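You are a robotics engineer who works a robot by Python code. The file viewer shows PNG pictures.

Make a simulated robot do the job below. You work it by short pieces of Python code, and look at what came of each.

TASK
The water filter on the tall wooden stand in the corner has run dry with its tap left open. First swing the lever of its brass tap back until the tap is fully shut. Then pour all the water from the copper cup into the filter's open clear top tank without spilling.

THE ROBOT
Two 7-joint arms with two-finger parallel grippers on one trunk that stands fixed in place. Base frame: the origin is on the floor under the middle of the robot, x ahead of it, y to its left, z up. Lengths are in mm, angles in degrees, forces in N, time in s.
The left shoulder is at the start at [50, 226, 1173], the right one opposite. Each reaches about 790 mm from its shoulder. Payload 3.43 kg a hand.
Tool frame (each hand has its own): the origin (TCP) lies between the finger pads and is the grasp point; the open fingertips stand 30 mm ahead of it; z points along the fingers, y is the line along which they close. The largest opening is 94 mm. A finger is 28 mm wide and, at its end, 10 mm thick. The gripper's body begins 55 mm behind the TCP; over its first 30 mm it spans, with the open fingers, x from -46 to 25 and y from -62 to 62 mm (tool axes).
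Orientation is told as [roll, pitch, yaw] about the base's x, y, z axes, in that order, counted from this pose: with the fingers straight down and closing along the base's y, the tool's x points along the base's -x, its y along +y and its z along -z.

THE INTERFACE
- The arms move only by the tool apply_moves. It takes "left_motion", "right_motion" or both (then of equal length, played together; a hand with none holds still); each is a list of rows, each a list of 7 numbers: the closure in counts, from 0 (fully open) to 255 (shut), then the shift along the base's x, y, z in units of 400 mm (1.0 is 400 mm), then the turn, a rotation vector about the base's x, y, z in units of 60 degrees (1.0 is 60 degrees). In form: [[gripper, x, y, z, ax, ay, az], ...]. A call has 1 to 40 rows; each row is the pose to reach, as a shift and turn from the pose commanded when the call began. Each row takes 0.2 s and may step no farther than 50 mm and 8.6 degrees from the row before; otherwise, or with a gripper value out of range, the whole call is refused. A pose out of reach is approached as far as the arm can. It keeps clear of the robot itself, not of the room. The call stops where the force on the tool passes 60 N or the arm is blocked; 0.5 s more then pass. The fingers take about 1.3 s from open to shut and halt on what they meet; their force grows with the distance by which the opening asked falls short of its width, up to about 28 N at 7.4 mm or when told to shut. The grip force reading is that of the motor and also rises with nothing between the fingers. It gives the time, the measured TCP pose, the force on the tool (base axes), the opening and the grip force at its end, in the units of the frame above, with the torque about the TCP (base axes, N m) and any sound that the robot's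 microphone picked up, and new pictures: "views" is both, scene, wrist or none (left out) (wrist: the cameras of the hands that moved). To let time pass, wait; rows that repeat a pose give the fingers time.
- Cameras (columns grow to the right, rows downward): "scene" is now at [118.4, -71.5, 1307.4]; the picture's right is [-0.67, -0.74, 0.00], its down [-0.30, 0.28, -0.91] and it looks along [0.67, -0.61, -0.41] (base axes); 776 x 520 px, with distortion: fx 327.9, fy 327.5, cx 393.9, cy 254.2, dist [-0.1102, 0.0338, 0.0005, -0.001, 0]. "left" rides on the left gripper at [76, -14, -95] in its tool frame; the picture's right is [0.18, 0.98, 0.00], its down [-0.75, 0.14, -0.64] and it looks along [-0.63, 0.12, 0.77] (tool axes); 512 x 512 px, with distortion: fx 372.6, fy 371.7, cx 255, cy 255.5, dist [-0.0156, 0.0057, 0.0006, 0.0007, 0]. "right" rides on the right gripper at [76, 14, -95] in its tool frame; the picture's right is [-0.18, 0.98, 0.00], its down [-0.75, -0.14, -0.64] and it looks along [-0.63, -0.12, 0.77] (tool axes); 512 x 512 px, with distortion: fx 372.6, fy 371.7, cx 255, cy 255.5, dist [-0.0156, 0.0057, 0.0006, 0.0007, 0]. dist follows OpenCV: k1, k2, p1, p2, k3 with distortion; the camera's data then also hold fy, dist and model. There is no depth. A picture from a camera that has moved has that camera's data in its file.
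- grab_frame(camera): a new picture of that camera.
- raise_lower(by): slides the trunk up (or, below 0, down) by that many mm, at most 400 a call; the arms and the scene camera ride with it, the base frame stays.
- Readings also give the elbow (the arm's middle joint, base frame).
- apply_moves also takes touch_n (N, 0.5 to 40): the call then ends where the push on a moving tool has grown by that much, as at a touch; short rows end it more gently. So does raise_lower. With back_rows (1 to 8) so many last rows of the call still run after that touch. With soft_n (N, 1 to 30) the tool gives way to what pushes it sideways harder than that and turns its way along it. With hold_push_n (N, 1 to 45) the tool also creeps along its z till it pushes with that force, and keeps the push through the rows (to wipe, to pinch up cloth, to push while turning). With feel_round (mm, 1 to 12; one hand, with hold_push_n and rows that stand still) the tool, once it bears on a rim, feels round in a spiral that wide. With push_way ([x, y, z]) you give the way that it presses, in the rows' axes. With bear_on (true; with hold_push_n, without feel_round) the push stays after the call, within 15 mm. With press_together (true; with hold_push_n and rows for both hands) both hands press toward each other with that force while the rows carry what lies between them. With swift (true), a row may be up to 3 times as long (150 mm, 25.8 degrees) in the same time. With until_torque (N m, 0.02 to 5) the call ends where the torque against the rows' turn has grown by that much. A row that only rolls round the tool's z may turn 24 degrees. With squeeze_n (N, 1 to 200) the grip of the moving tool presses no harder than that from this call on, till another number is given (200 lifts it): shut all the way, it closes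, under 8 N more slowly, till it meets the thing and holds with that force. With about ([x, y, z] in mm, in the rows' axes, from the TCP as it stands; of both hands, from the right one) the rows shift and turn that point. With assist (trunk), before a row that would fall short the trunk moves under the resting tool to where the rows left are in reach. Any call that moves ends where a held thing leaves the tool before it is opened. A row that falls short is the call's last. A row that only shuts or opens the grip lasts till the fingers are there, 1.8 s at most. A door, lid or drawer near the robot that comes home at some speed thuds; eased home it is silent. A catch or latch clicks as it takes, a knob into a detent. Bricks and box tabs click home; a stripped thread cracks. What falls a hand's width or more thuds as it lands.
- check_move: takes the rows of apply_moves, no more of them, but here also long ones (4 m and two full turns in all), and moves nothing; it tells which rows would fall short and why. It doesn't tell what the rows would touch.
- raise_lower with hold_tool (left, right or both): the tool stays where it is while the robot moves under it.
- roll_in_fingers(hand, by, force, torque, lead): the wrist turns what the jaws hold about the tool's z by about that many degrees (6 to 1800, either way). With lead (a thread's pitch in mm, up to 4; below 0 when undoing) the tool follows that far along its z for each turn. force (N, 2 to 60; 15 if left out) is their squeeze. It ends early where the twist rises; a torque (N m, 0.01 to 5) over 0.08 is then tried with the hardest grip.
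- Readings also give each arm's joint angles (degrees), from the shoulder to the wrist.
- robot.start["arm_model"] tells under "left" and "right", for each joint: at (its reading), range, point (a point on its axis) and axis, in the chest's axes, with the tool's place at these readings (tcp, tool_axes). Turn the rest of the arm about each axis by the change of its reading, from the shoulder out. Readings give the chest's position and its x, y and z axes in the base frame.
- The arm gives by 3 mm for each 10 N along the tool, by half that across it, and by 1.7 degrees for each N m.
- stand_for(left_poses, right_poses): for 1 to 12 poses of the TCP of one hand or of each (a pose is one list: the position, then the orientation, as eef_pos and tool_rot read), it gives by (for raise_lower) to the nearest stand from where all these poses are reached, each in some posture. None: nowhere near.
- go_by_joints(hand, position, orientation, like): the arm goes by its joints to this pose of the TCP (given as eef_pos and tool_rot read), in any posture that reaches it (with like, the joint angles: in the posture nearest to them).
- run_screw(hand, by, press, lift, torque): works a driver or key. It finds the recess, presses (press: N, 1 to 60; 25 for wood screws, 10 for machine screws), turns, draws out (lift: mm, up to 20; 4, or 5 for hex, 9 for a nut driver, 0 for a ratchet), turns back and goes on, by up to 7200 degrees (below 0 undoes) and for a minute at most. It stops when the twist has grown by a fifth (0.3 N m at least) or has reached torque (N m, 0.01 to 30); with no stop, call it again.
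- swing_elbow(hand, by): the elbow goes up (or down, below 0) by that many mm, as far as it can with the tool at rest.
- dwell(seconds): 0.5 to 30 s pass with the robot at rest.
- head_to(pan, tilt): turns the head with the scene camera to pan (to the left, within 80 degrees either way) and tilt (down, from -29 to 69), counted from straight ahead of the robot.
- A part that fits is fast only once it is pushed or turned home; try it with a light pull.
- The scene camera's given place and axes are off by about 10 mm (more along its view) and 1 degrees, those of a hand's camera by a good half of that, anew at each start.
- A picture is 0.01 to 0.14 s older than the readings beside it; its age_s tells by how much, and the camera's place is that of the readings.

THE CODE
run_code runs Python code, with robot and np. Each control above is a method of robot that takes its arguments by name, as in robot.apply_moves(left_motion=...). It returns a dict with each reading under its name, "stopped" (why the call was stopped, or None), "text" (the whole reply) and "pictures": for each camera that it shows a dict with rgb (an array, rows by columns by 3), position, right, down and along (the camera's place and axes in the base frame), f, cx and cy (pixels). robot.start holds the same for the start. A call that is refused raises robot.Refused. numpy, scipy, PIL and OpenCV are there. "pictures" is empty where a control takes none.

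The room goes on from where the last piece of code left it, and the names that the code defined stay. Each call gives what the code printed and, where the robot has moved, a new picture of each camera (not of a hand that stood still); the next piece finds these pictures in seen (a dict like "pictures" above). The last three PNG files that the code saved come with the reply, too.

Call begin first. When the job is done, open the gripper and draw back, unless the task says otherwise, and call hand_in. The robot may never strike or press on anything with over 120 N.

Request:
begin()

```text
The code runs in /workdir/runs/start0.
time: 0.0
left_eef_pos: [380.3, 225.9, 1296.6]
left_tool_rot: [0.0, 0.0, 0.1]
left_wrist_force: [-0.1, 0.1, 0.2]
left_torque: [0.01, -0.01, -0.02]
left_width: 93.8
left_gripper_force: 0.1
left_joint angles: [139.6, 43.1, -99.1, 88.6, -52.8, 115.2, -128.9]
left_elbow: [202.6, 418.3, 1350.2]
right_eef_pos: [483.7, -224.9, 1133.9]
right_tool_rot: [0.0, 0.1, 0.1]
right_wrist_force: [-0.7, -0.3, 0.3]
right_torque: [0.0, -0.02, 0.01]
right_width: 94.0
right_gripper_force: 0.0
right_joint angles: [99.1, 42.0, -74.9, 87.7, -83.6, 111.3, -132.2]
right_elbow: [284.4, -416.2, 1212.7]
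trunk travel left (down, up): [-200.0, 67.0]
chest position: [-0.9, -0.2, 1172.1]
chest axes: [[1.0, 0.0, 0.0], [0.0, 1.0, 0.0], [0.0, 0.0, 1.0]]
head pan, tilt: [-42.4, 24.1]
at 0 s; pictures: scene, right, left
```

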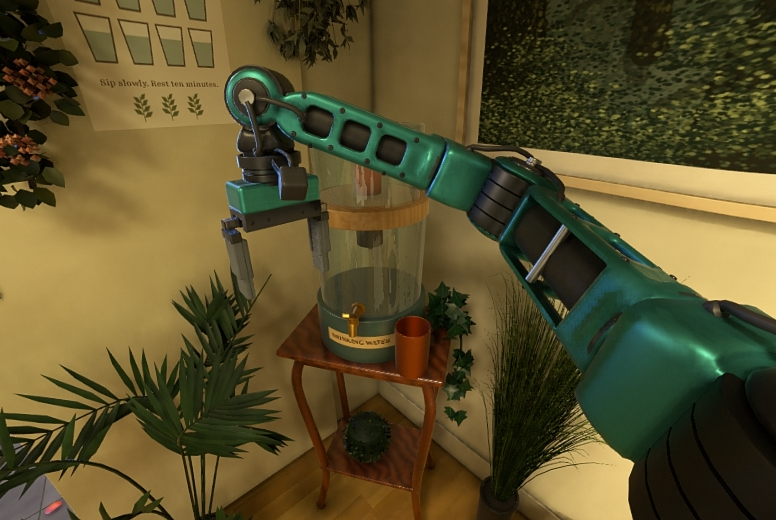

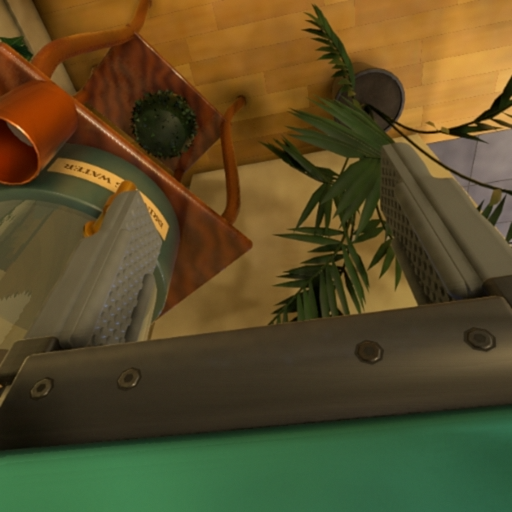

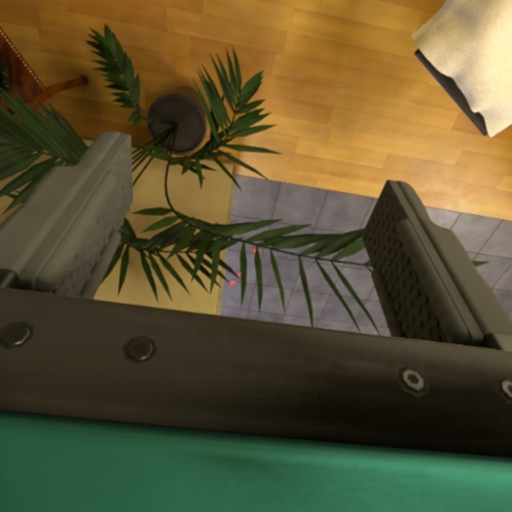

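```python
import numpy as np, cv2, json
from PIL import Image
s=robot.start
for k,v in s.items():
    if k not in('pictures',): print(k, v if k!='text' else '')
for c,p in s['pictures'].items():
    print(c,{k:v for k,v in p.items() if k!='rgb'})
im=Image.fromarray(s['pictures']['scene']['rgb']).crop((260,100,480,420)).resize((880,1280),Image.LANCZOS);im.save('a.png')
```

```text
stopped None
text 
time 0.0
left_eef_pos [380.3, 225.9, 1296.6]
left_tool_rot [0.0, 0.0, 0.1]
left_wrist_force [-0.1, 0.1, 0.2]
left_torque [0.01, -0.01, -0.02]
left_width 93.8
left_gripper_force 0.1
left_joint angles [139.6, 43.1, -99.1, 88.6, -52.8, 115.2, -128.9]
left_elbow [202.6, 418.3, 1350.2]
right_eef_pos [483.7, -224.9, 1133.9]
right_tool_rot [0.0, 0.1, 0.1]
right_wrist_force [-0.7, -0.3, 0.3]
right_torque [0.0, -0.02, 0.01]
right_width 94.0
right_gripper_force 0.0
right_joint angles [99.1, 42.0, -74.9, 87.7, -83.6, 111.3, -132.2]
right_elbow [284.4, -416.2, 1212.7]
trunk travel left (down, up) [-200.0, 67.0]
chest position [-0.9, -0.2, 1172.1]
chest axes [[1.0, 0.0, 0.0], [0.0, 1.0, 0.0], [0.0, 0.0, 1.0]]
head pan, tilt [-42.4, 24.1]
arm_model {'left': {'at': [139.65, 43.1, -99.06, 88.63, -52.85, 115.16, -128.87], 'range': [[-66.0, 170.0], [-23.0, 147.0], [-147.0, 147.0], [2.0, 144.0], [-164.0, 164.0], [-115.0, 115.0], [-172.0, 172.0]], 'point': [[50.0, 161.2, 0.0], [50.0, 225.6, 0.0], [93.1, 287.9, 50.7], [204.8, 418.8, 177.3], [267.4, 366.5, 228.3], [381.0, 225.6, 313.3], [381.0, 225.6, 258.3]], 'axis': [[0.0, -1.0, 0.0], [-0.7621, 0.0, 0.6475], [-0.4728, -0.6832, -0.5565], [0.6829, 0.115, -0.7214], [-0.568, 0.7046, -0.4253], [0.7786, 0.6276, -0.0001], [0.0, 0.0002, 1.0]], 'slides': [False, False, False, False, False, False, False], 'tcp': [381.0, 225.6, 123.3], 'tool_axes': [[-1.0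, 0.0, 0.0], [0.0, 1.0, -0.0002], [0.0, -0.0002, -1.0]]}, 'right': {'at': [99.07, 41.99, -74.89, 87.69, -83.65, 111.29, -132.21], 'range': [[-66.0, 170.0], [-23.0, 147.0], [-147.0, 147.0], [2.0, 144.0], [-164.0, 164.0], [-115.0, 115.0], [-172.0, 172.0]], 'point': [[50.0, -161.2, 0.0], [50.0, -225.6, 0.0], [116.9, -286.6, 10.7], [284.9, -414.5, 42.8], [358.0, -363.6, 79.0], [483.1, -225.6, 151.7], [483.1, -225.6, 96.7]], 'axis': [[0.0, -1.0, 0.0], [0.1576, 0.0, -0.9875], [0.7339, -0.6691, 0.1171], [-0.3244, -0.1938, 0.9259], [0.6258, 0.69, 0.3637], [-0.7408, 0.6717, 0.0005], [0.0, 0.0008, -1.0]], 'slides': [False, False, False, False, False, False, False], 'tcp': [483.1, -225.5, -38.3], 'tool_axes': [[-1.0, -0.0002, 0.0], [-0.0002, 1.0, 0.0008], [0.0, 0.0008, -1.0]]}}
scene {'position': array([ 118.4,  -71.5, 1307.4]), 'right': array([-0.6737, -0.739 ,  0.    ]), 'down': array([-0.3019,  0.2752, -0.9128]), 'along': array([ 0.6746, -0.6149, -0.4084]), 'f': 327.9, 'cx': 393.9, 'cy': 254.2, 'fy': 327.5, 'dist': array([-0.1102,  0.0338,  0.0005, -0.001 ,  0.    ]), 'model': 'radial', 'age_s': 0.042}
right {'position': array([ 406.2, -211.7, 1228.1]), 'right': array([0.1837, 0.9829, 0.0016]), 'down': array([ 0.7533, -0.1418,  0.6421]), 'along': array([ 0.6314, -0.1168, -0.7666]), 'f': 372.6, 'cx': 255.0, 'cy': 255.5, 'fy': 371.7, 'dist': array([-0.0156,  0.0057,  0.0006,  0.0007,  0.    ]), 'model': 'radial', 'age_s': 0.04}
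left {'position': array([ 304.7,  210.1, 1391.1]), 'right': array([-1.855e-01,  9.826e-01, -5.000e-04]), 'down': array([0.7526, 0.1424, 0.643 ]), 'along': array([ 0.632 ,  0.1189, -0.7659]), 'f': 372.6, 'cx': 255.0, 'cy': 255.5, 'fy': 371.7, 'dist': array([-0.0156,  0.0057,  0.0006,  0.0007,  0.    ]), 'model': 'radial', 'age_s': 0.039}
at 0 s; pictures: a.png
```

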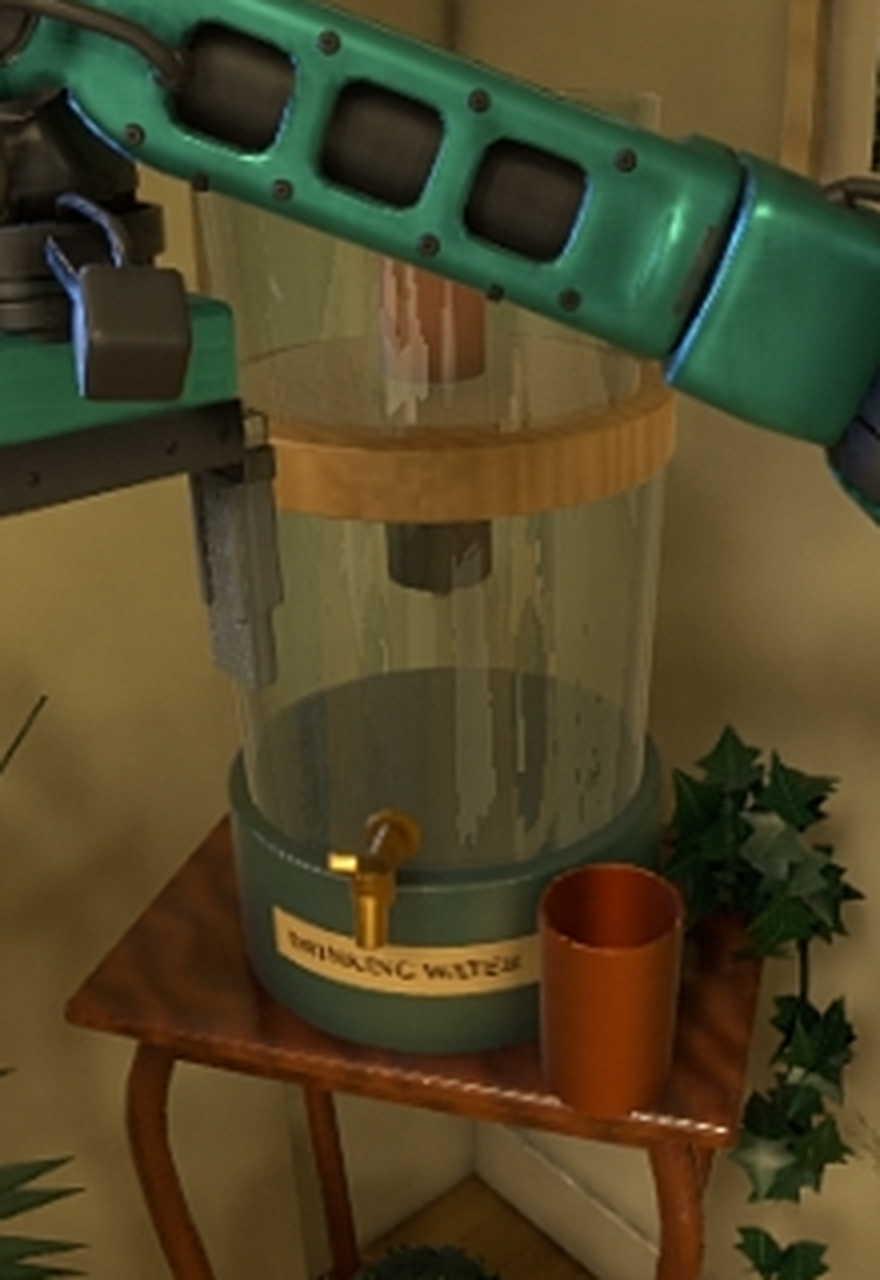

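```python
from scipy.spatial.transform import Rotation as Rot
from scipy.optimize import least_squares
np.set_printoptions(precision=1,suppress=True,linewidth=150)
def Kof(p): return np.array([[p['f'],0,p['cx']],[0,p.get('fy',p['f']),p['cy']],[0,0,1.]])
def Rof(p): return np.array([p['right'],p['down'],p['along']])
def ray(p,u,v):
    x=cv2.undistortPointsIter(np.array([[[u,v]]],float),Kof(p),np.array(p['dist'],float),None,None,(3,100,1e-9))[0,0]
    d=Rof(p).T@np.array([x[0],x[1],1]); return np.array(p['position'],float),d/np.linalg.norm(d)
def proj(p,X):
    X=np.atleast_2d(np.array(X,float)); c=(X-p['position'])@Rof(p).T
    return cv2.projectPoints(c,np.zeros(3),np.zeros(3),Kof(p),np.array(p['dist'],float))[0][:,0]
def tri(obs):
    A=np.zeros((3,3));b=np.zeros(3);rs=[]
    for p,u,v in obs:
        o,d=ray(p,u,v);M=np.eye(3)-np.outer(d,d);A+=M;b+=M@o;rs.append((o,M))
    X=np.linalg.solve(A,b);return X,[round(float(np.linalg.norm(M@(X-o))),1) for o,M in rs]
def atz(p,u,v,z):
    o,d=ray(p,u,v);return o+d*(z-o[2])/d[2]
def crop(p,box,sc,name,grid=0,gain=1):
    im=np.clip(p['rgb'].astype(float)*gain,0,255).astype(np.uint8)
    x0,y0,x1,y1=box
    a=np.array(Image.fromarray(im).crop(box).resize((int((x1-x0)*sc),int((y1-y0)*sc)),Image.BICUBIC))
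    if grid:
        for x in range((x0//grid+1)*grid,x1,grid):
            X=int((x-x0+.5)*sc);cv2.line(a,(X,0),(X,8),(255,255,255),1);cv2.putText(a,str(x),(X-12,20),0,0.4,(255,255,255),1)
        for y in range((y0//grid+1)*grid,y1,grid):
            Y=int((y-y0+.5)*sc);cv2.line(a,(0,Y),(8,Y),(255,255,255),1);cv2.putText(a,str(y),(10,Y+4),0,0.4,(255,255,255),1)
    Image.fromarray(a).save(name)
S0=s['pictures']['scene'];R0=s['pictures']['right'];L0=s['pictures']['left']
print('corner',tri([(S0,277,353),(R0,252,244)]))
print('tap spout',tri([(S0,352.5,336),(R0,130,184)]))
print('cactus',tri([(S0,367,435),(R0,163,122)]))
print('cup rim',tri([(S0,413,326),(R0,5,150)]))
crop(R0,(0,40,280,340),3.5,'a.png',20,1.5)
```

```text
corner (array([ 765.7, -279.4,  765.1]), [3.8, 3.8])
tap spout (array([ 568.9, -370.8,  887.1]), [1.7, 1.7])
cactus (array([ 673.2, -469. ,  384. ]), [4.3, 4.3])
cup rim (array([ 510.6, -481.1,  886.2]), [2.5, 2.5])
at 0 s; pictures: a.png
```

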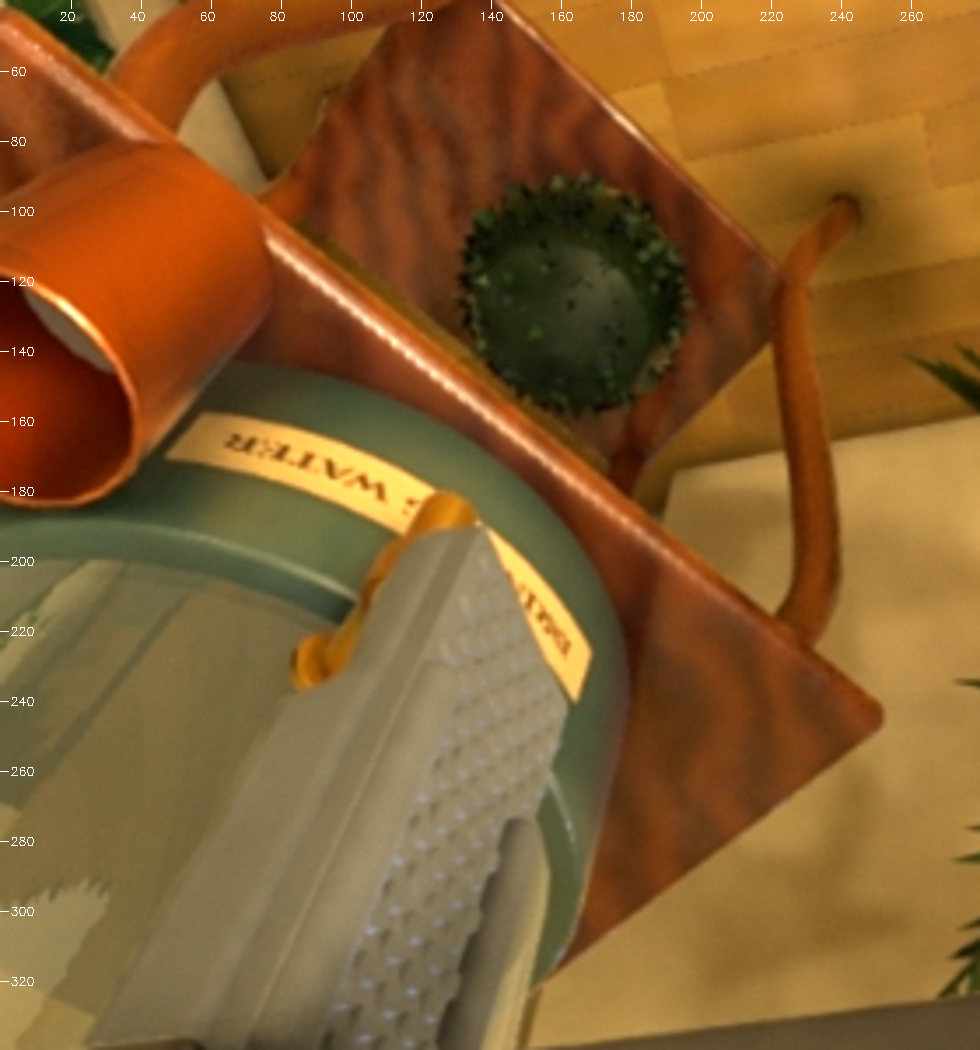

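```python
RB=np.diag([-1.,1,-1])
def rpy2R(r): return Rot.from_euler('xyz',r,degrees=True).as_matrix()@RB
def R2rpy(R): return Rot.from_matrix(R@RB.T).as_euler('xyz',degrees=True)
st=dict(s)
def upd(r):
    for k,v in r.items():
        if k!='pictures': st[k]=v
    return r
def pose(h='right'): return np.array(st[h+'_eef_pos'],float),rpy2R(st[h+'_tool_rot'])
grip={'right':0,'left':0}
def show(r,h='right'):
    print('t',r.get('time'),'stopped',r['stopped'],'pos',r[h+'_eef_pos'],'rot',r[h+'_tool_rot'],'F',r[h+'_wrist_force'],'T',r[h+'_torque'],'w',r[h+'_width'],'gf',r[h+'_gripper_force'],'\n  q',r[h+'_joint angles'],'elb',r[h+'_elbow'],'chest',r.get('chest position'))
def rows_to(P,R,h='right',g=None,mm=30,deg=6,n=None,ease=False,start=None):
    p0,R0_=start if start is not None else pose(h)
    g=grip[h] if g is None else g
    d=np.array(P,float)-p0; rv=Rot.from_matrix(R@R0_.T).as_rotvec(degrees=True)
    if n is None: n=int(max(1,np.ceil(max(np.linalg.norm(d)/mm,np.linalg.norm(rv)/deg)*(1.5 if ease else 1))))
    ts=np.arange(1,n+1)/n
    if ease: ts=3*ts**2-2*ts**3
    return [[g]+list(d*t/400)+list(rv*t/60) for t in ts]
def move(P,R=None,h='right',g=None,mm=30,deg=6,ease=False,n=None,**kw):
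    if R is None: R=pose(h)[1]
    rows=rows_to(P,R,h,g,mm,deg,n,ease)
    if g is not None: grip[h]=g
    r=upd(robot.apply_moves(**{h+'_motion':rows},**kw)); show(r,h); return r
def check(P,R,h='right'):
    rows=rows_to(P,R,h,mm=60,deg=12)
    r=robot.check_move(**{h+'_motion':rows}); print(r['text']); return r
def Rfrom(z,x):
    z=np.array(z,float);z/=np.linalg.norm(z);x=np.array(x,float);x-=z*(x@z);x/=np.linalg.norm(x)
    return np.column_stack([x,np.cross(z,x),z])
for uv in [(277,353),(443,383),(450,335),(316,305)]: print(uv,atz(S0,*uv,765))
print(atz(S0,411,378,765))
```

```text
(277, 353) [ 768.5 -276.5  765. ]
(443, 383) [ 434.1 -504.1  765. ]
(450, 335) [ 530.3 -646.6  765. ]
(316, 305) [ 894.6 -460.2  765. ]
[ 492.2 -463.6  765. ]
at 0 s; pictures: none, as the robot has not moved
```

```python
CAM={'right':np.array([76,14,-95.]),'left':np.array([76,-14,-95.])}
def Raz(az,el,roll=0):
    # tool z has azimuth az, points el below horizontal; tool x 'up/back' flipped as in the start pose
    a,e=np.radians([az,el]); z=np.array([np.cos(a)*np.cos(e),np.sin(a)*np.cos(e),-np.sin(e)])
    x=-np.array([np.cos(a)*np.sin(e),np.sin(a)*np.sin(e),np.cos(e)])
    R=Rfrom(z,x)
    return R@Rot.from_euler('z',roll,degrees=True).as_matrix()
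print(Raz(0,90))
R=Raz(-45,70); print(R,R2rpy(R))
P=np.array([440,-260,1040.])
check(P,R)
c=P+R@CAM['right'];print(c, R@np.array([-.63,-.12,.77]))
```

```text
[[-1.  0.  0.]
 [ 0.  1.  0.]
 [-0.  0. -1.]]
[[-0.7  0.7  0.2]
 [ 0.7  0.7 -0.2]
 [-0.3  0.  -0.9]] [ -0. -20. -45.]
every row is in reach
[ 376.4 -176.6 1103.3] [ 0.5 -0.7 -0.5]
at 0 s; pictures: scene
```

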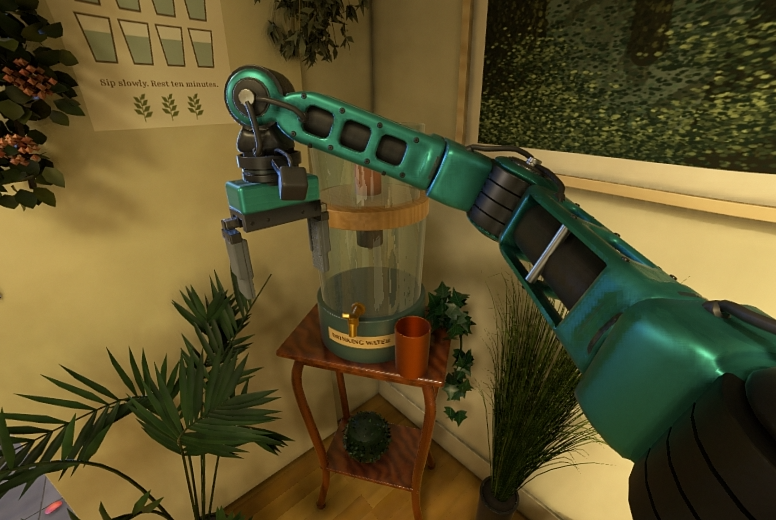

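```python
r=move([440,-260,1030],Raz(-45,62),views='both')
```

```text
t 2.2 stopped None pos [439.4, -261.5, 1030.0] rot [0.4, -28.2, -45.3] F [-0.9, 0.1, -0.3] T [0.01, -0.03, 0.0] w 94.0 gf 0.1 
  q [97.2, 54.3, -93.3, 121.3, -111.7, 99.9, -70.2] elb [244.0, -462.4, 1196.4] chest [0.0, -0.9, 1172.8]
at 2 s; pictures: scene, right
```

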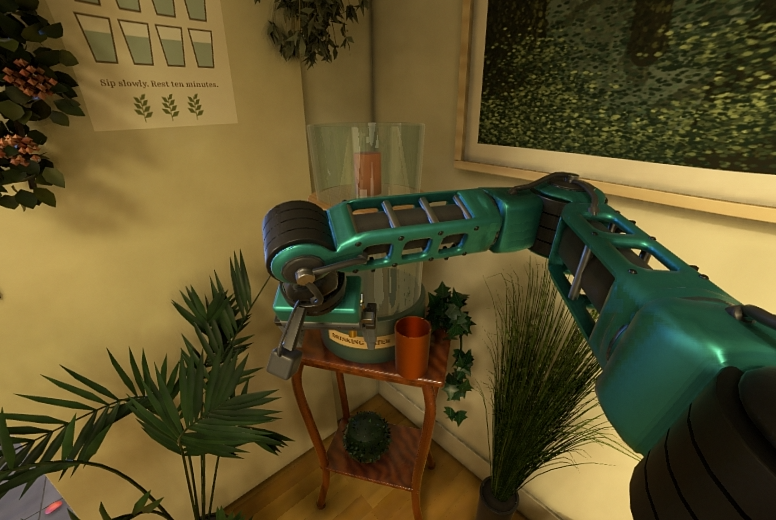

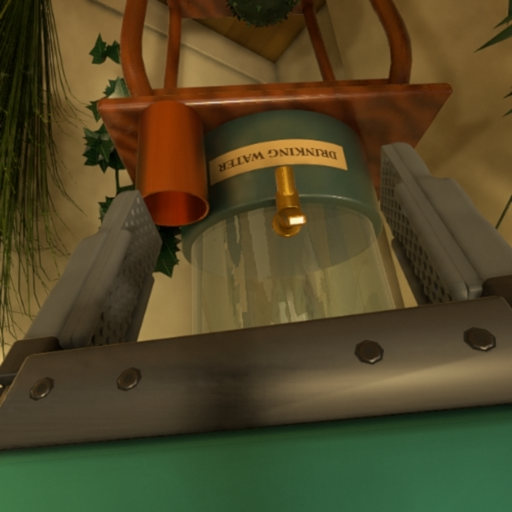

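```python
S1=seen['scene'];R1=seen['right']
crop(R1,(250,150,330,250),10,'a.png',10,1.2)
crop(S0,(330,295,380,345),16,'b.png',10,1.2)
crop(S1,(290,110,450,210),6,'c.png',10,1.4)
print(R1['position'])
```

```text
[ 370.  -172.4 1076.4]
at 2 s; pictures: a.png, b.png, c.png
```

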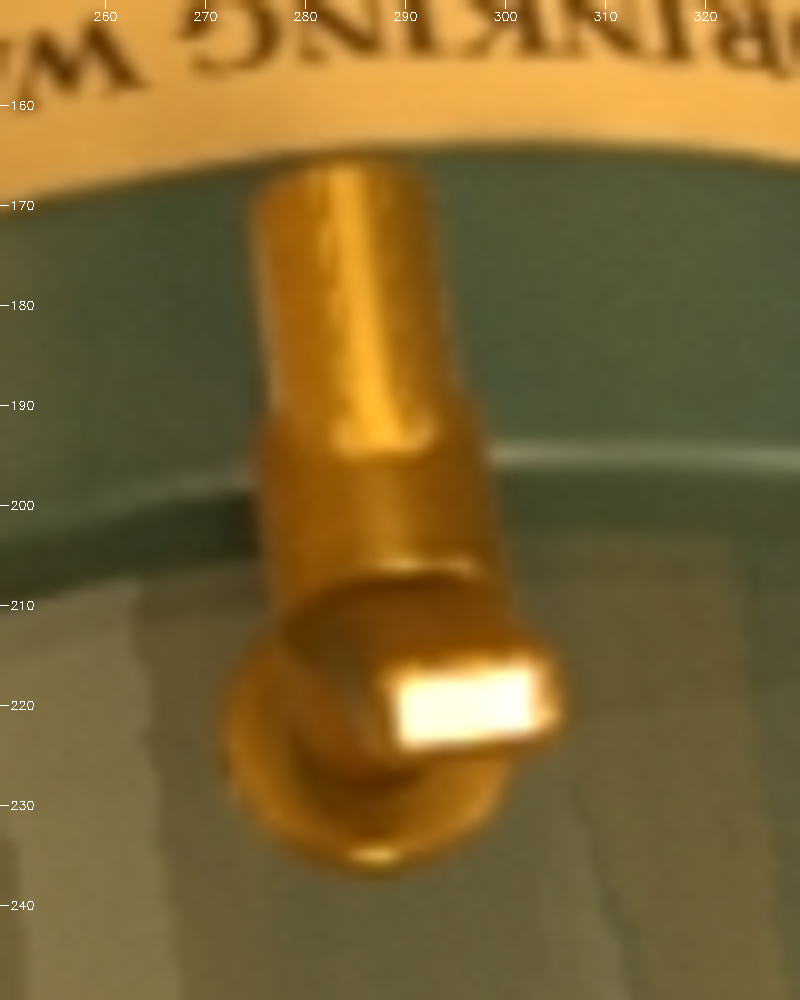

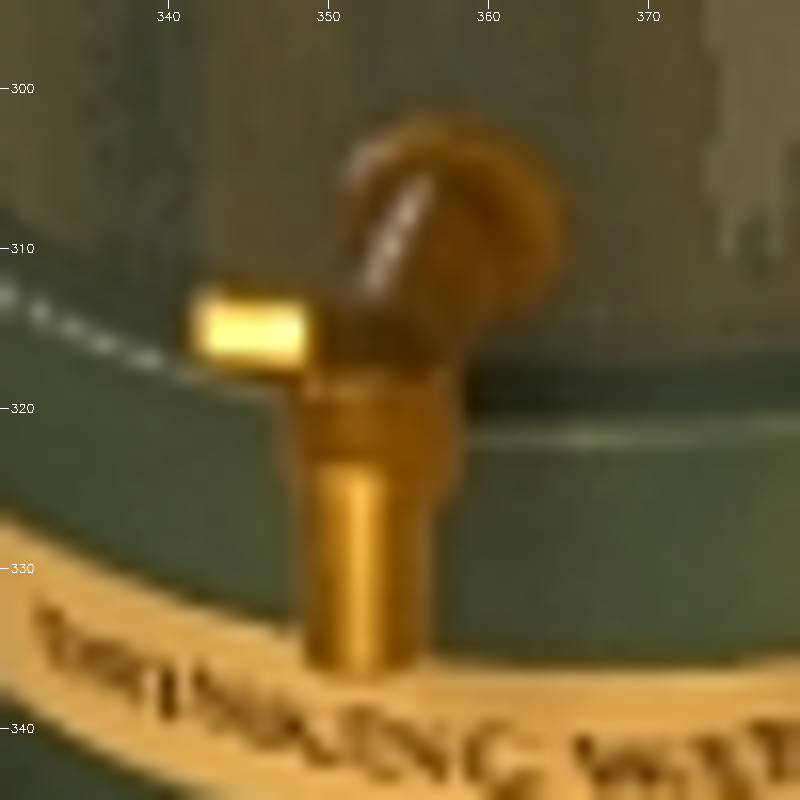

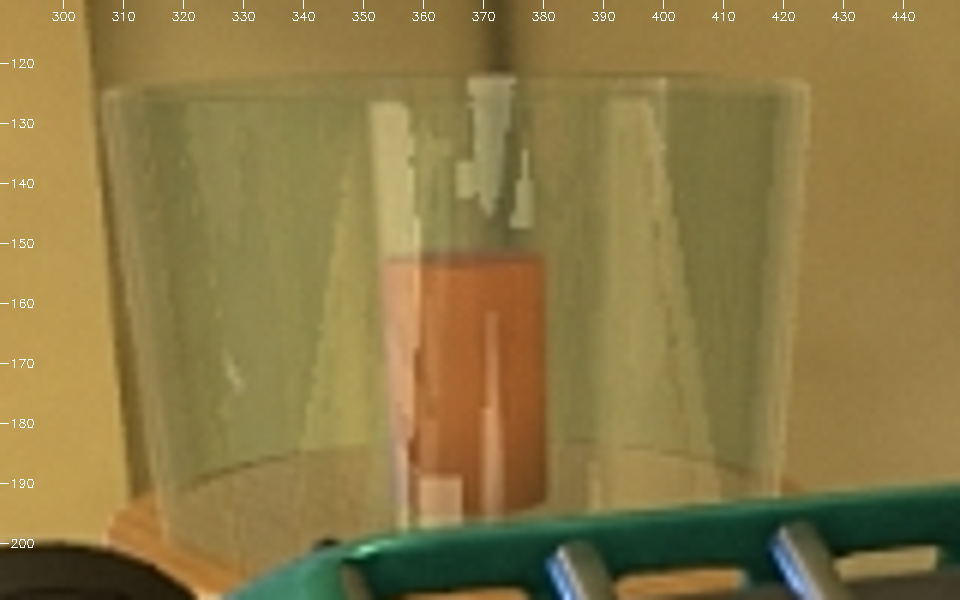

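```python
r=move([480,-375,1010],Raz(-5,70),views='both'); R2=r['pictures']['right']; S2=r['pictures']['scene']
uv=proj(R2,[575,-375,920])[0];print(uv);u,v=uv.astype(int)
crop(R2,(u-60,v-60,u+60,v+60),8,'a.png',10,1.2)
```

```text
t 4.2 stopped None pos [480.4, -374.8, 1010.0] rot [-0.3, -19.9, -4.8] F [-0.3, 0.4, -0.7] T [0.01, 0.01, 0.03] w 94.0 gf 0.0 
  q [94.1, 73.0, -91.9, 105.8, -101.0, 76.2, -140.9] elb [158.4, -509.4, 1180.8] chest [0.0, -0.8, 1172.8]
[283.7 206.5]
at 4 s; pictures: scene, right, a.png
```

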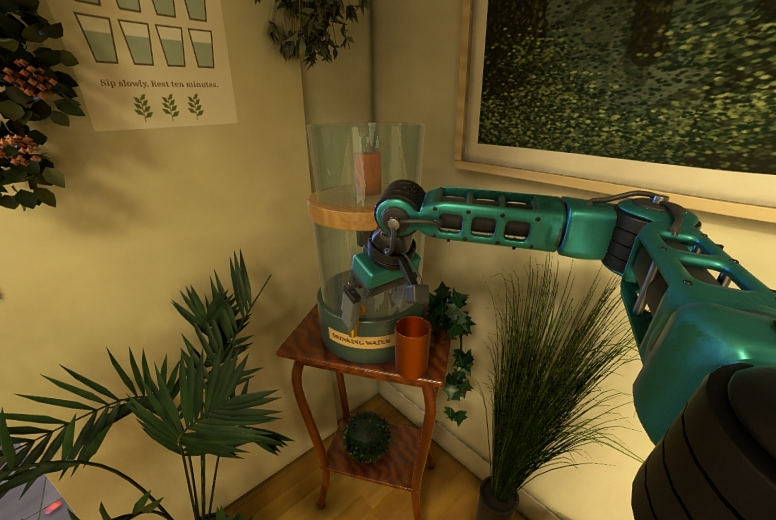

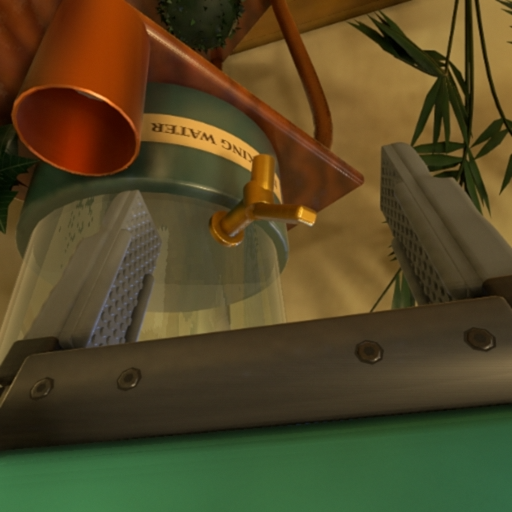

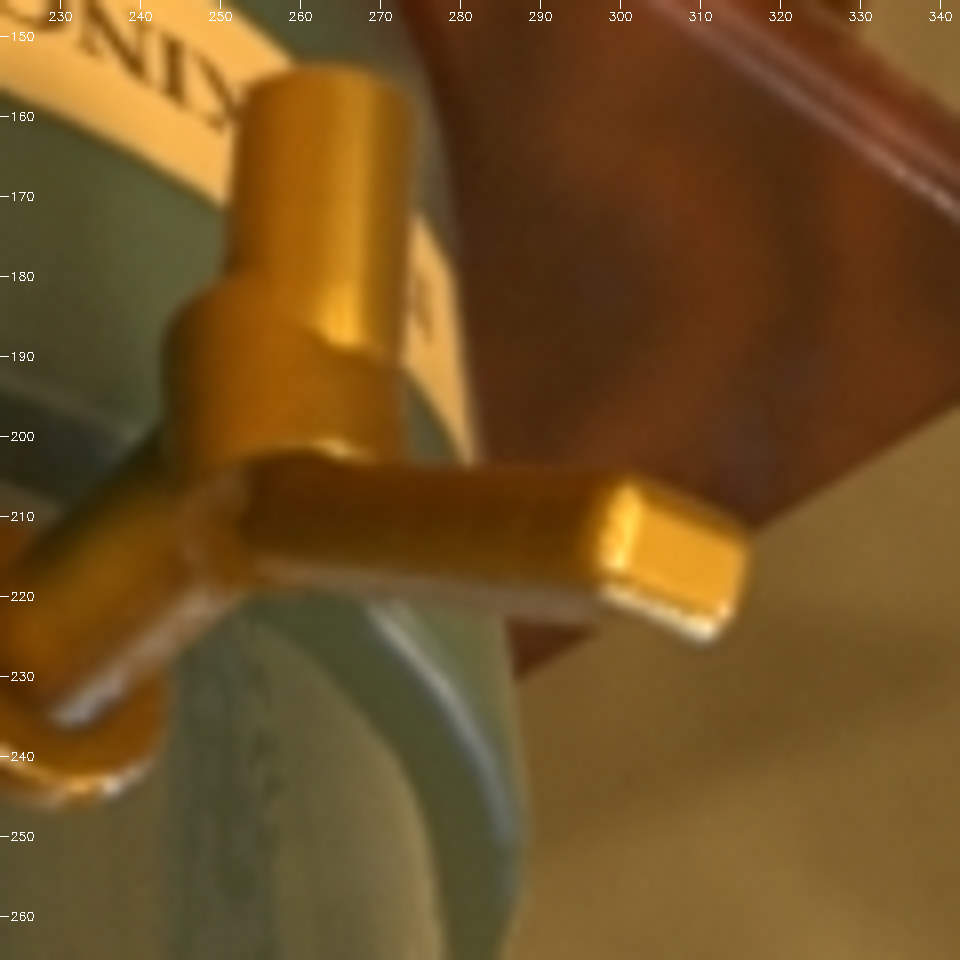

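```python
print('tip',tri([(R1,296.5,220),(R2,307,215),(S0,345.2,315.2)]), tri([(R1,296.5,220),(R2,307,215)]))
print('flange',tri([(R1,286.5,222.5),(R2,227,227.5)]))
print('spout',tri([(R1,284,170),(R2,263.5,161)]))
r=move([470,-280,1040],Raz(-45,70))
r=move([590,-270,1010],Raz(-90,70),views='both'); R3=r['pictures']['right']; S3=r['pictures']['scene']
uv=proj(R3,[575,-375,920])[0];print(uv);u,v=uv.astype(int)
crop(R3,(u-60,v-60,u+60,v+60),8,'a.png',10,1.2)
```

```text
tip (array([ 564.6, -359.1,  941.3]), [3.8, 2.9, 6.3]) (array([ 560. , -359.9,  941.6]), [0.3, 0.3])
flange (array([ 613.1, -427.3,  900. ]), [0.1, 0.1])
spout (array([ 580.6, -386.7,  870. ]), [0.3, 0.3])
t 6.1 stopped None pos [468.5, -278.1, 1039.6] rot [-0.2, -20.0, -45.2] F [-0.2, -0.2, -0.5] T [0.04, 0.01, 0.03] w 94.0 gf 0.0 
  q [96.8, 54.7, -90.8, 110.0, -104.5, 96.7, -81.2] elb [238.8, -460.0, 1199.4] chest [1.0, -0.3, 1178.0]
t 8.1 stopped None pos [591.1, -271.6, 1010.6] rot [0.3, -19.9, -89.9] F [0.2, 0.5, 0.0] T [-0.02, 0.0, 0.03] w 94.0 gf 0.1 
  q [92.1, 26.8, -91.8, 58.7, -105.3, 100.3, -59.8] elb [327.8, -346.4, 1186.4] chest [0.9, -0.3, 1178.0]
[248.8 218.7]
at 8 s; pictures: scene, right, a.png
```

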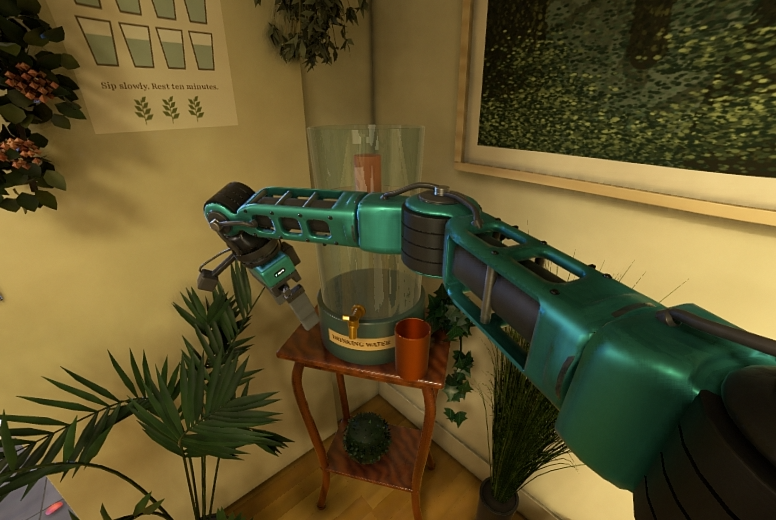

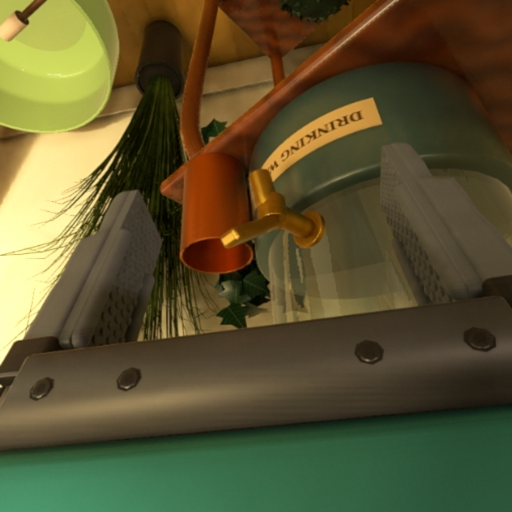

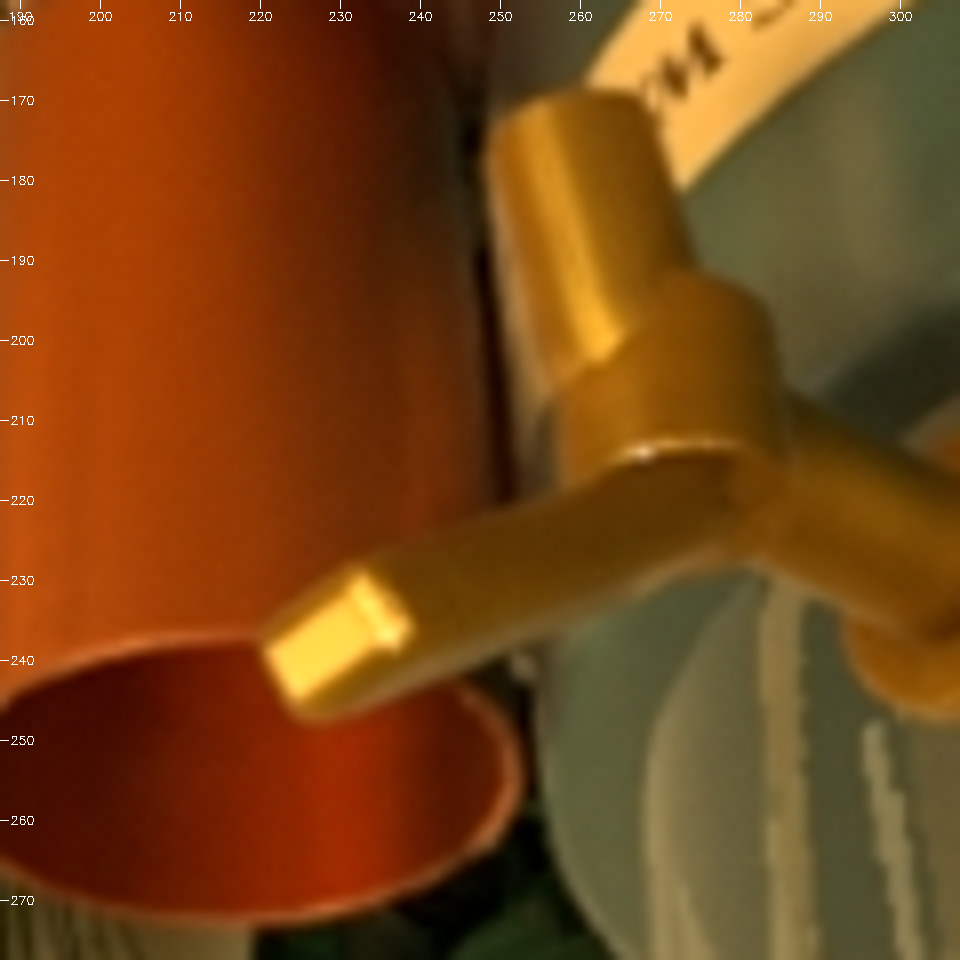

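```python
print('tip',tri([(R1,296.5,220),(R2,307,215),(R3,229.5,238)]))
print('hub top',tri([(R1,289,214.5),(R2,258.5,211),(R3,272,221)]))
print('spout',tri([(R1,284,170),(R2,263.5,161),(R3,259,175)]))
print('flange',tri([(R1,286.5,222.5),(R2,227,227.5),(R3,309,229)]))
print('corner L',tri([(R1,451,87),(R2,363,178),(R0,252,244)]))
print('corner R',tri([(R1,97,102),(R3,160,189)]))
crop(R2,(0,0,180,200),5,'a.png',10,1.2)
crop(R3,(150,130,290,300),6,'b.png',10,1.2)
crop(R1,(110,80,250,250),6,'c.png',10,1.2)
```

```text
tip (array([ 562.4, -361.4,  940.8]), [0.6, 1.7, 1.9])
hub top (array([ 588.8, -395.9,  910.3]), [1.5, 1.5, 0.7])
spout (array([ 583. , -388.1,  868.4]), [0.5, 1.3, 1.2])
flange (array([ 616.3, -429.4,  898.6]), [0.9, 1.4, 1.6])
corner L (array([ 783.5, -288.9,  740.2]), [1.9, 1.5, 2.6])
corner R (array([ 437.2, -525.2,  737.4]), [0.3, 0.3])
at 8 s; pictures: a.png, b.png, c.png
```

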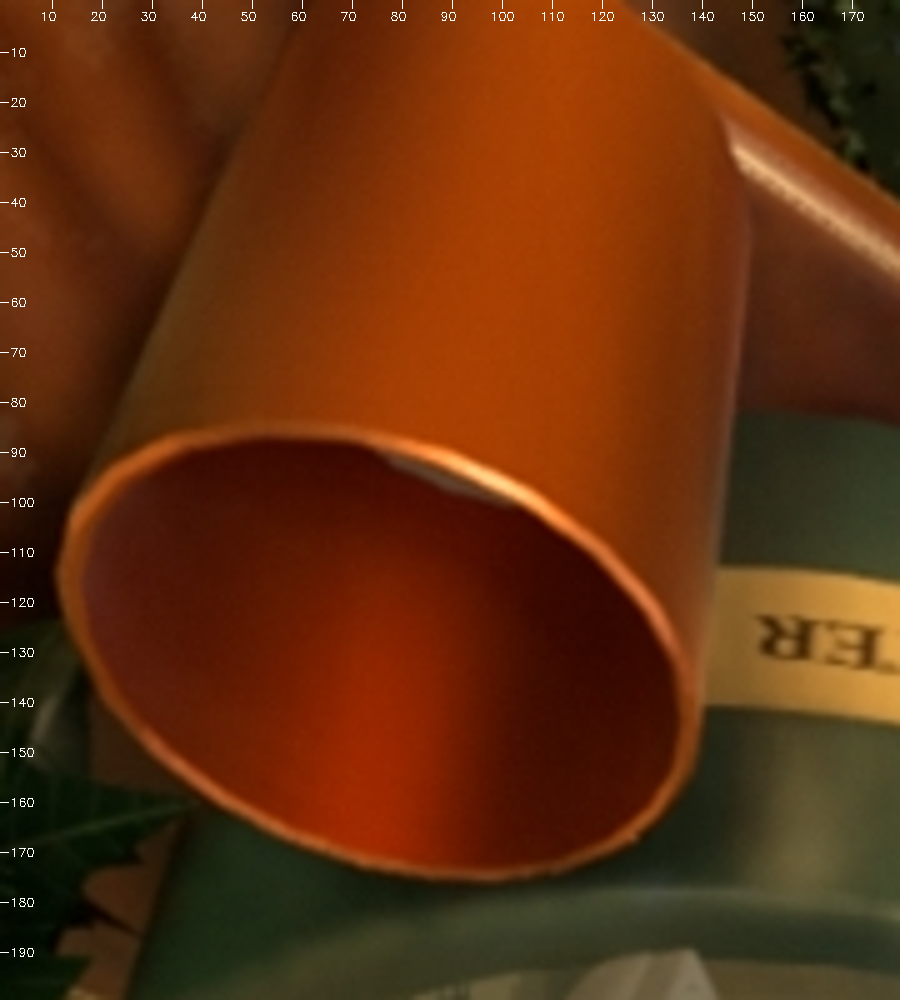

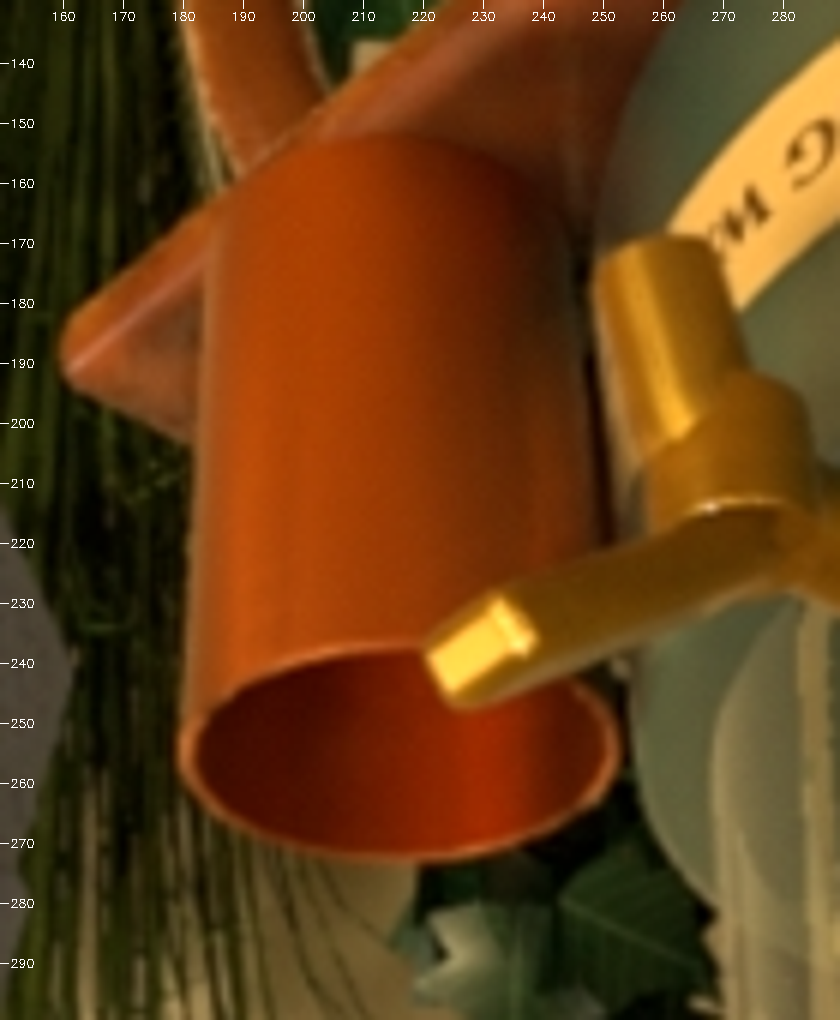

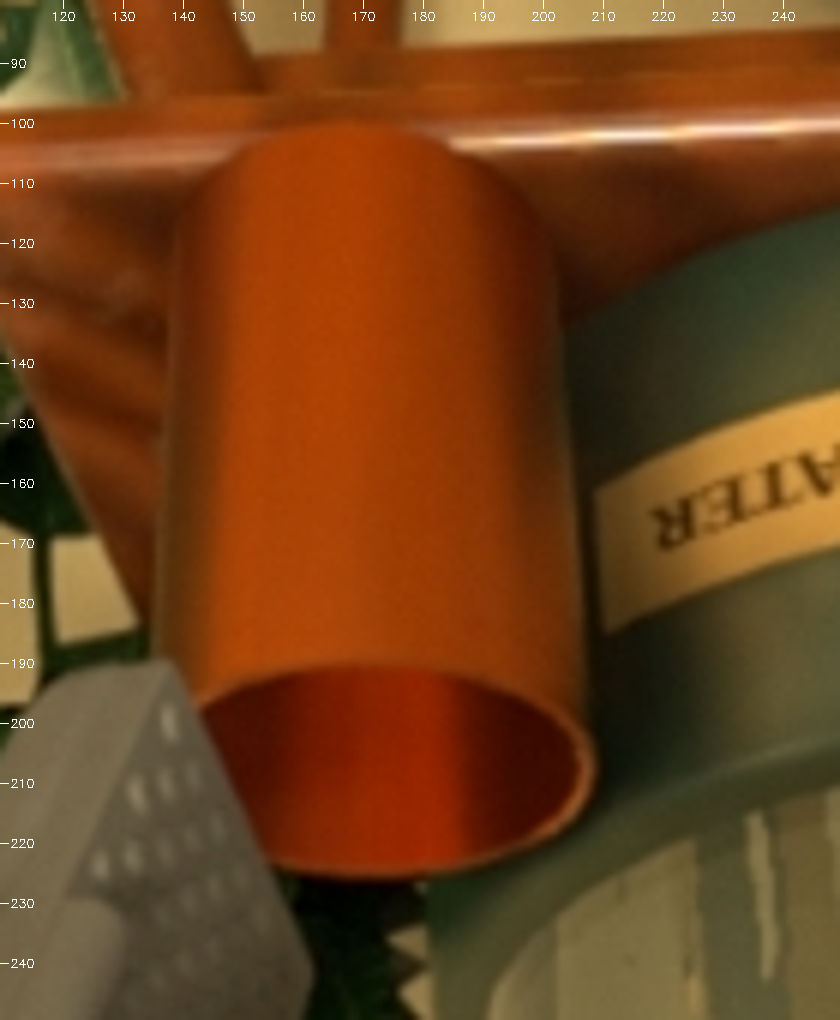

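```python
def fitcircle(obs,x0,fixz=None):
    def res(x):
        out=[]
        z=x[2] if fixz is None else fixz
        th=np.radians(np.arange(0,360,.25))
        C=np.c_[x[0]+x[3]*np.cos(th),x[1]+x[3]*np.sin(th),np.full_like(th,z)]
        for p,pts in obs:
            uv=proj(p,C)
            for q in pts:
                d=np.linalg.norm(uv-q,axis=1);i=d.argmin();t=uv[(i+1)%len(uv)]-uv[i-1];t/=np.linalg.norm(t)
                e=np.array(q)-uv[i];out.append(t[0]*e[1]-t[1]*e[0])
        return np.array(out)
    o=least_squares(res,x0,diff_step=1e-4);return o.x,np.round(o.fun,1)
def cp(box,sc,pts): return [(box[0]+x/sc-.5,box[1]+y/sc-.5) for x,y in pts]
o2=(R2,cp((0,0),5,[(57,575),(170,437),(290,423),(450,453),(610,550),(698,700),(640,840),(480,882),(300,850),(140,750)]))
o3=(R3,cp((150,130),6,[(178,755),(260,665),(380,640),(620,750),(560,830),(400,864),(240,825)]))
o1=(R1,cp((110,80),6,[(370,657),(520,690),(597,770),(520,855),(370,880),(250,678)]))
print(fitcircle([o1,o2,o3],[510,-490,870,36]))
cup=fitcircle([o1,o2,o3],[510,-490,870,36])[0]
b1=(R1,cp((110,80),6,[(360,121),(250,150),(470,160)]))
b3=(R3,cp((150,130),6,[(380,131),(470,150),(280,155)]))
for z in (740,745,750): print(fitcircle([b1,b3],[510,-490,z,36],z))
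# scene offset
print(proj(S0,cup[:3]))
crop(S2,(290,100,470,400),4,'a.png',10,1.3)
crop(S3,(290,100,470,400),4,'b.png',10,1.3)
```

```text
(array([ 518.6, -500.9,  869.6,   39.6]), array([-0.3, -1. , -0.6,  0.3,  0.6, -1. , -0. ,  0.2, -0.1,  0.9,  1.2,  0.6, -0.2, -0.8,  0.3,  0.7, -0.9, -0.4, -0.3, -0.1,  0.5, -0.1, -1.4]))
(array([ 517.5, -502.7,  739.5,   28.4]), array([-0.9, -0.2, -0.5, -0. ,  0.3,  1.2]))
(array([ 517.6, -501.2,  728.3,   31.2]), array([-0.3, -0.2, -1. ,  0.3,  0.3,  0.8]))
(array([ 517.9, -500.1,  750. ,   34.4]), array([ 0.3, -0.2, -1.3,  0.6,  0.3,  0.4]))
[[415.7 327.6]]
at 8 s; pictures: a.png, b.png
```

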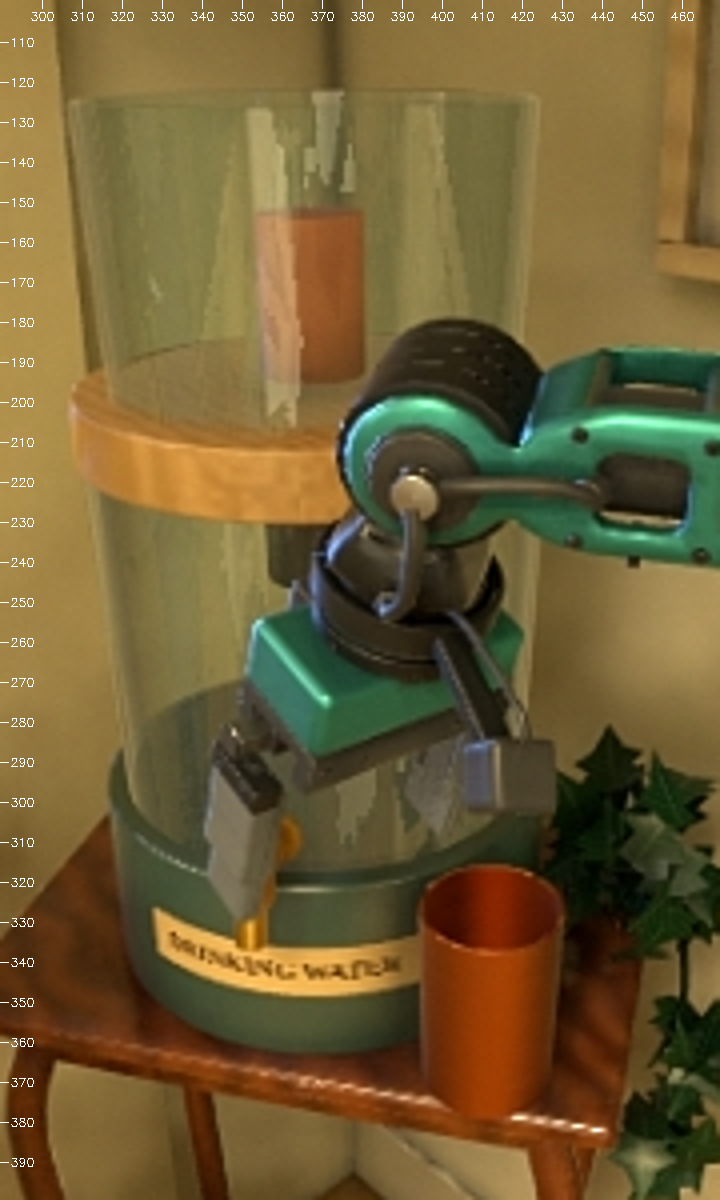

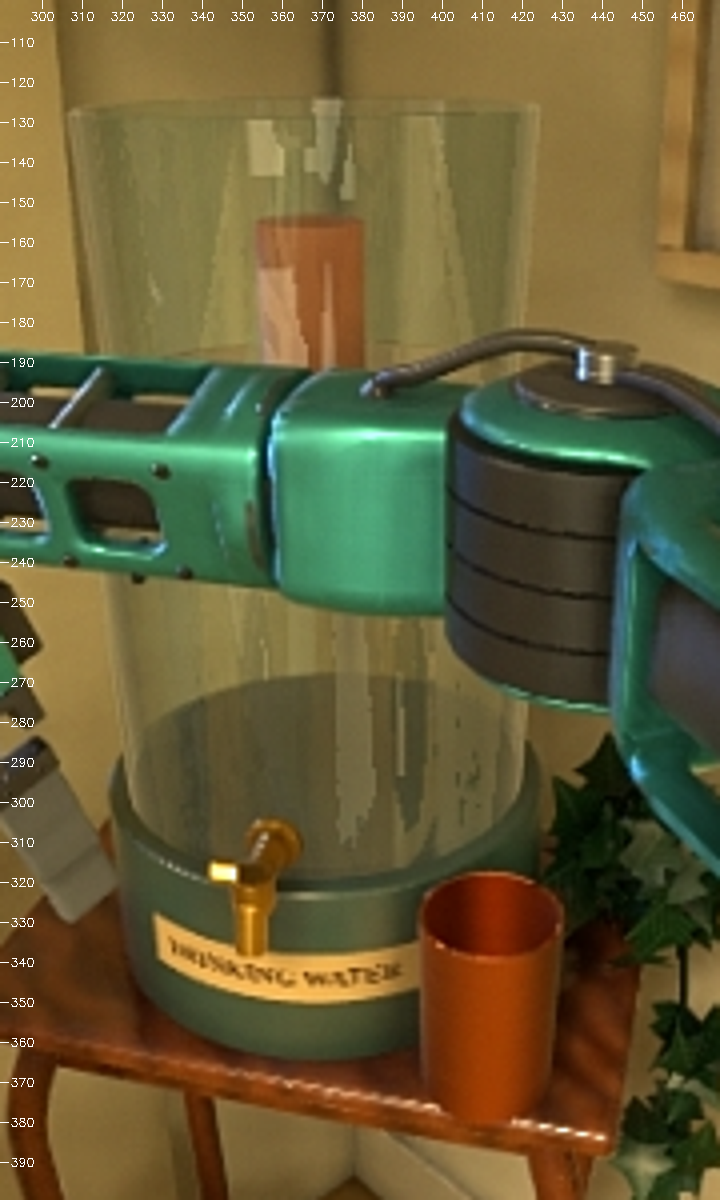

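```python
AM=s['arm_model']
def fk(q,h='right',chest=None,allpts=False):
    m=AM[h];chest=np.array(st['chest position'] if chest is None else chest,float)
    Rr=np.eye(3);t=np.zeros(3);pts=[]
    for i in range(7):
        a=np.array(m['axis'][i]);p=np.array(m['point'][i])
        pts.append(Rr@p+t+chest)
        Ri=Rot.from_rotvec(a/np.linalg.norm(a)*np.radians(q[i]-m['at'][i])).as_matrix()
        t=Rr@(p-Ri@p)+t;Rr=Rr@Ri
    P=Rr@np.array(m['tcp'])+t+chest;R=Rr@np.array(m['tool_axes']).T
    return (P,R,np.array(pts)) if allpts else (P,R)
def ik(P,R,q0,h='right',chest=None,w=0.02):
    rg=np.array(AM[h]['range']);q0=np.clip(np.array(q0,float),rg[:,0]+1,rg[:,1]-1)
    def f(q):
        p,r=fk(q,h,chest);return np.r_[p-P,Rot.from_matrix(r@R.T).as_rotvec(degrees=True)*3,w*(q-q0)]
    o=least_squares(f,q0,bounds=(rg[:,0],rg[:,1]));return o.x,round(float(np.linalg.norm(o.fun[:6])),1),fk(o.x,h,chest,True)[2][3]
print(fk(st['right_joint angles'])[0],st['right_eef_pos'])
# green base top outer edge
print('floor corner',atz(S0,377,396,0),atz(R1,277,60,0),tri([(S0,377,396),(R1,277,60)]))
print('right wall',atz(S0,440,440,0),atz(S0,475,466,0),atz(R3,60,135,0),atz(R3,130,110,0))
print('left wall',atz(S0,330,440,0),atz(S0,240,500,0),atz(R0,200,172,0),atz(R0,300,155,0))
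crop(R1,(160,90,420,340),4,'a.png',10,1.6)
crop(R2,(0,70,310,350),3.5,'b.png',10,1.6)
crop(R3,(230,40,512,340),3.5,'c.png',10,1.6)
```

```text
[ 592.3 -271.7 1011. ] [591.1, -271.6, 1010.6]
floor corner [1047.2 -803.9    0. ] [1040.7 -810.8    0. ] (array([ 976.8, -749.3,  100.7]), [1.7, 1.7])
right wall [ 669.7 -847.6    0. ] [ 491.9 -860.    -0. ] [-156.9 -956.6    0. ] [ 125.  -915.3    0. ]
left wall [ 993.3 -491.3    0. ] [998.3 -95.    0. ] [ 992. -522.    0.] [ 993.4 -158.9    0. ]
at 8 s; pictures: a.png, b.png, c.png
```

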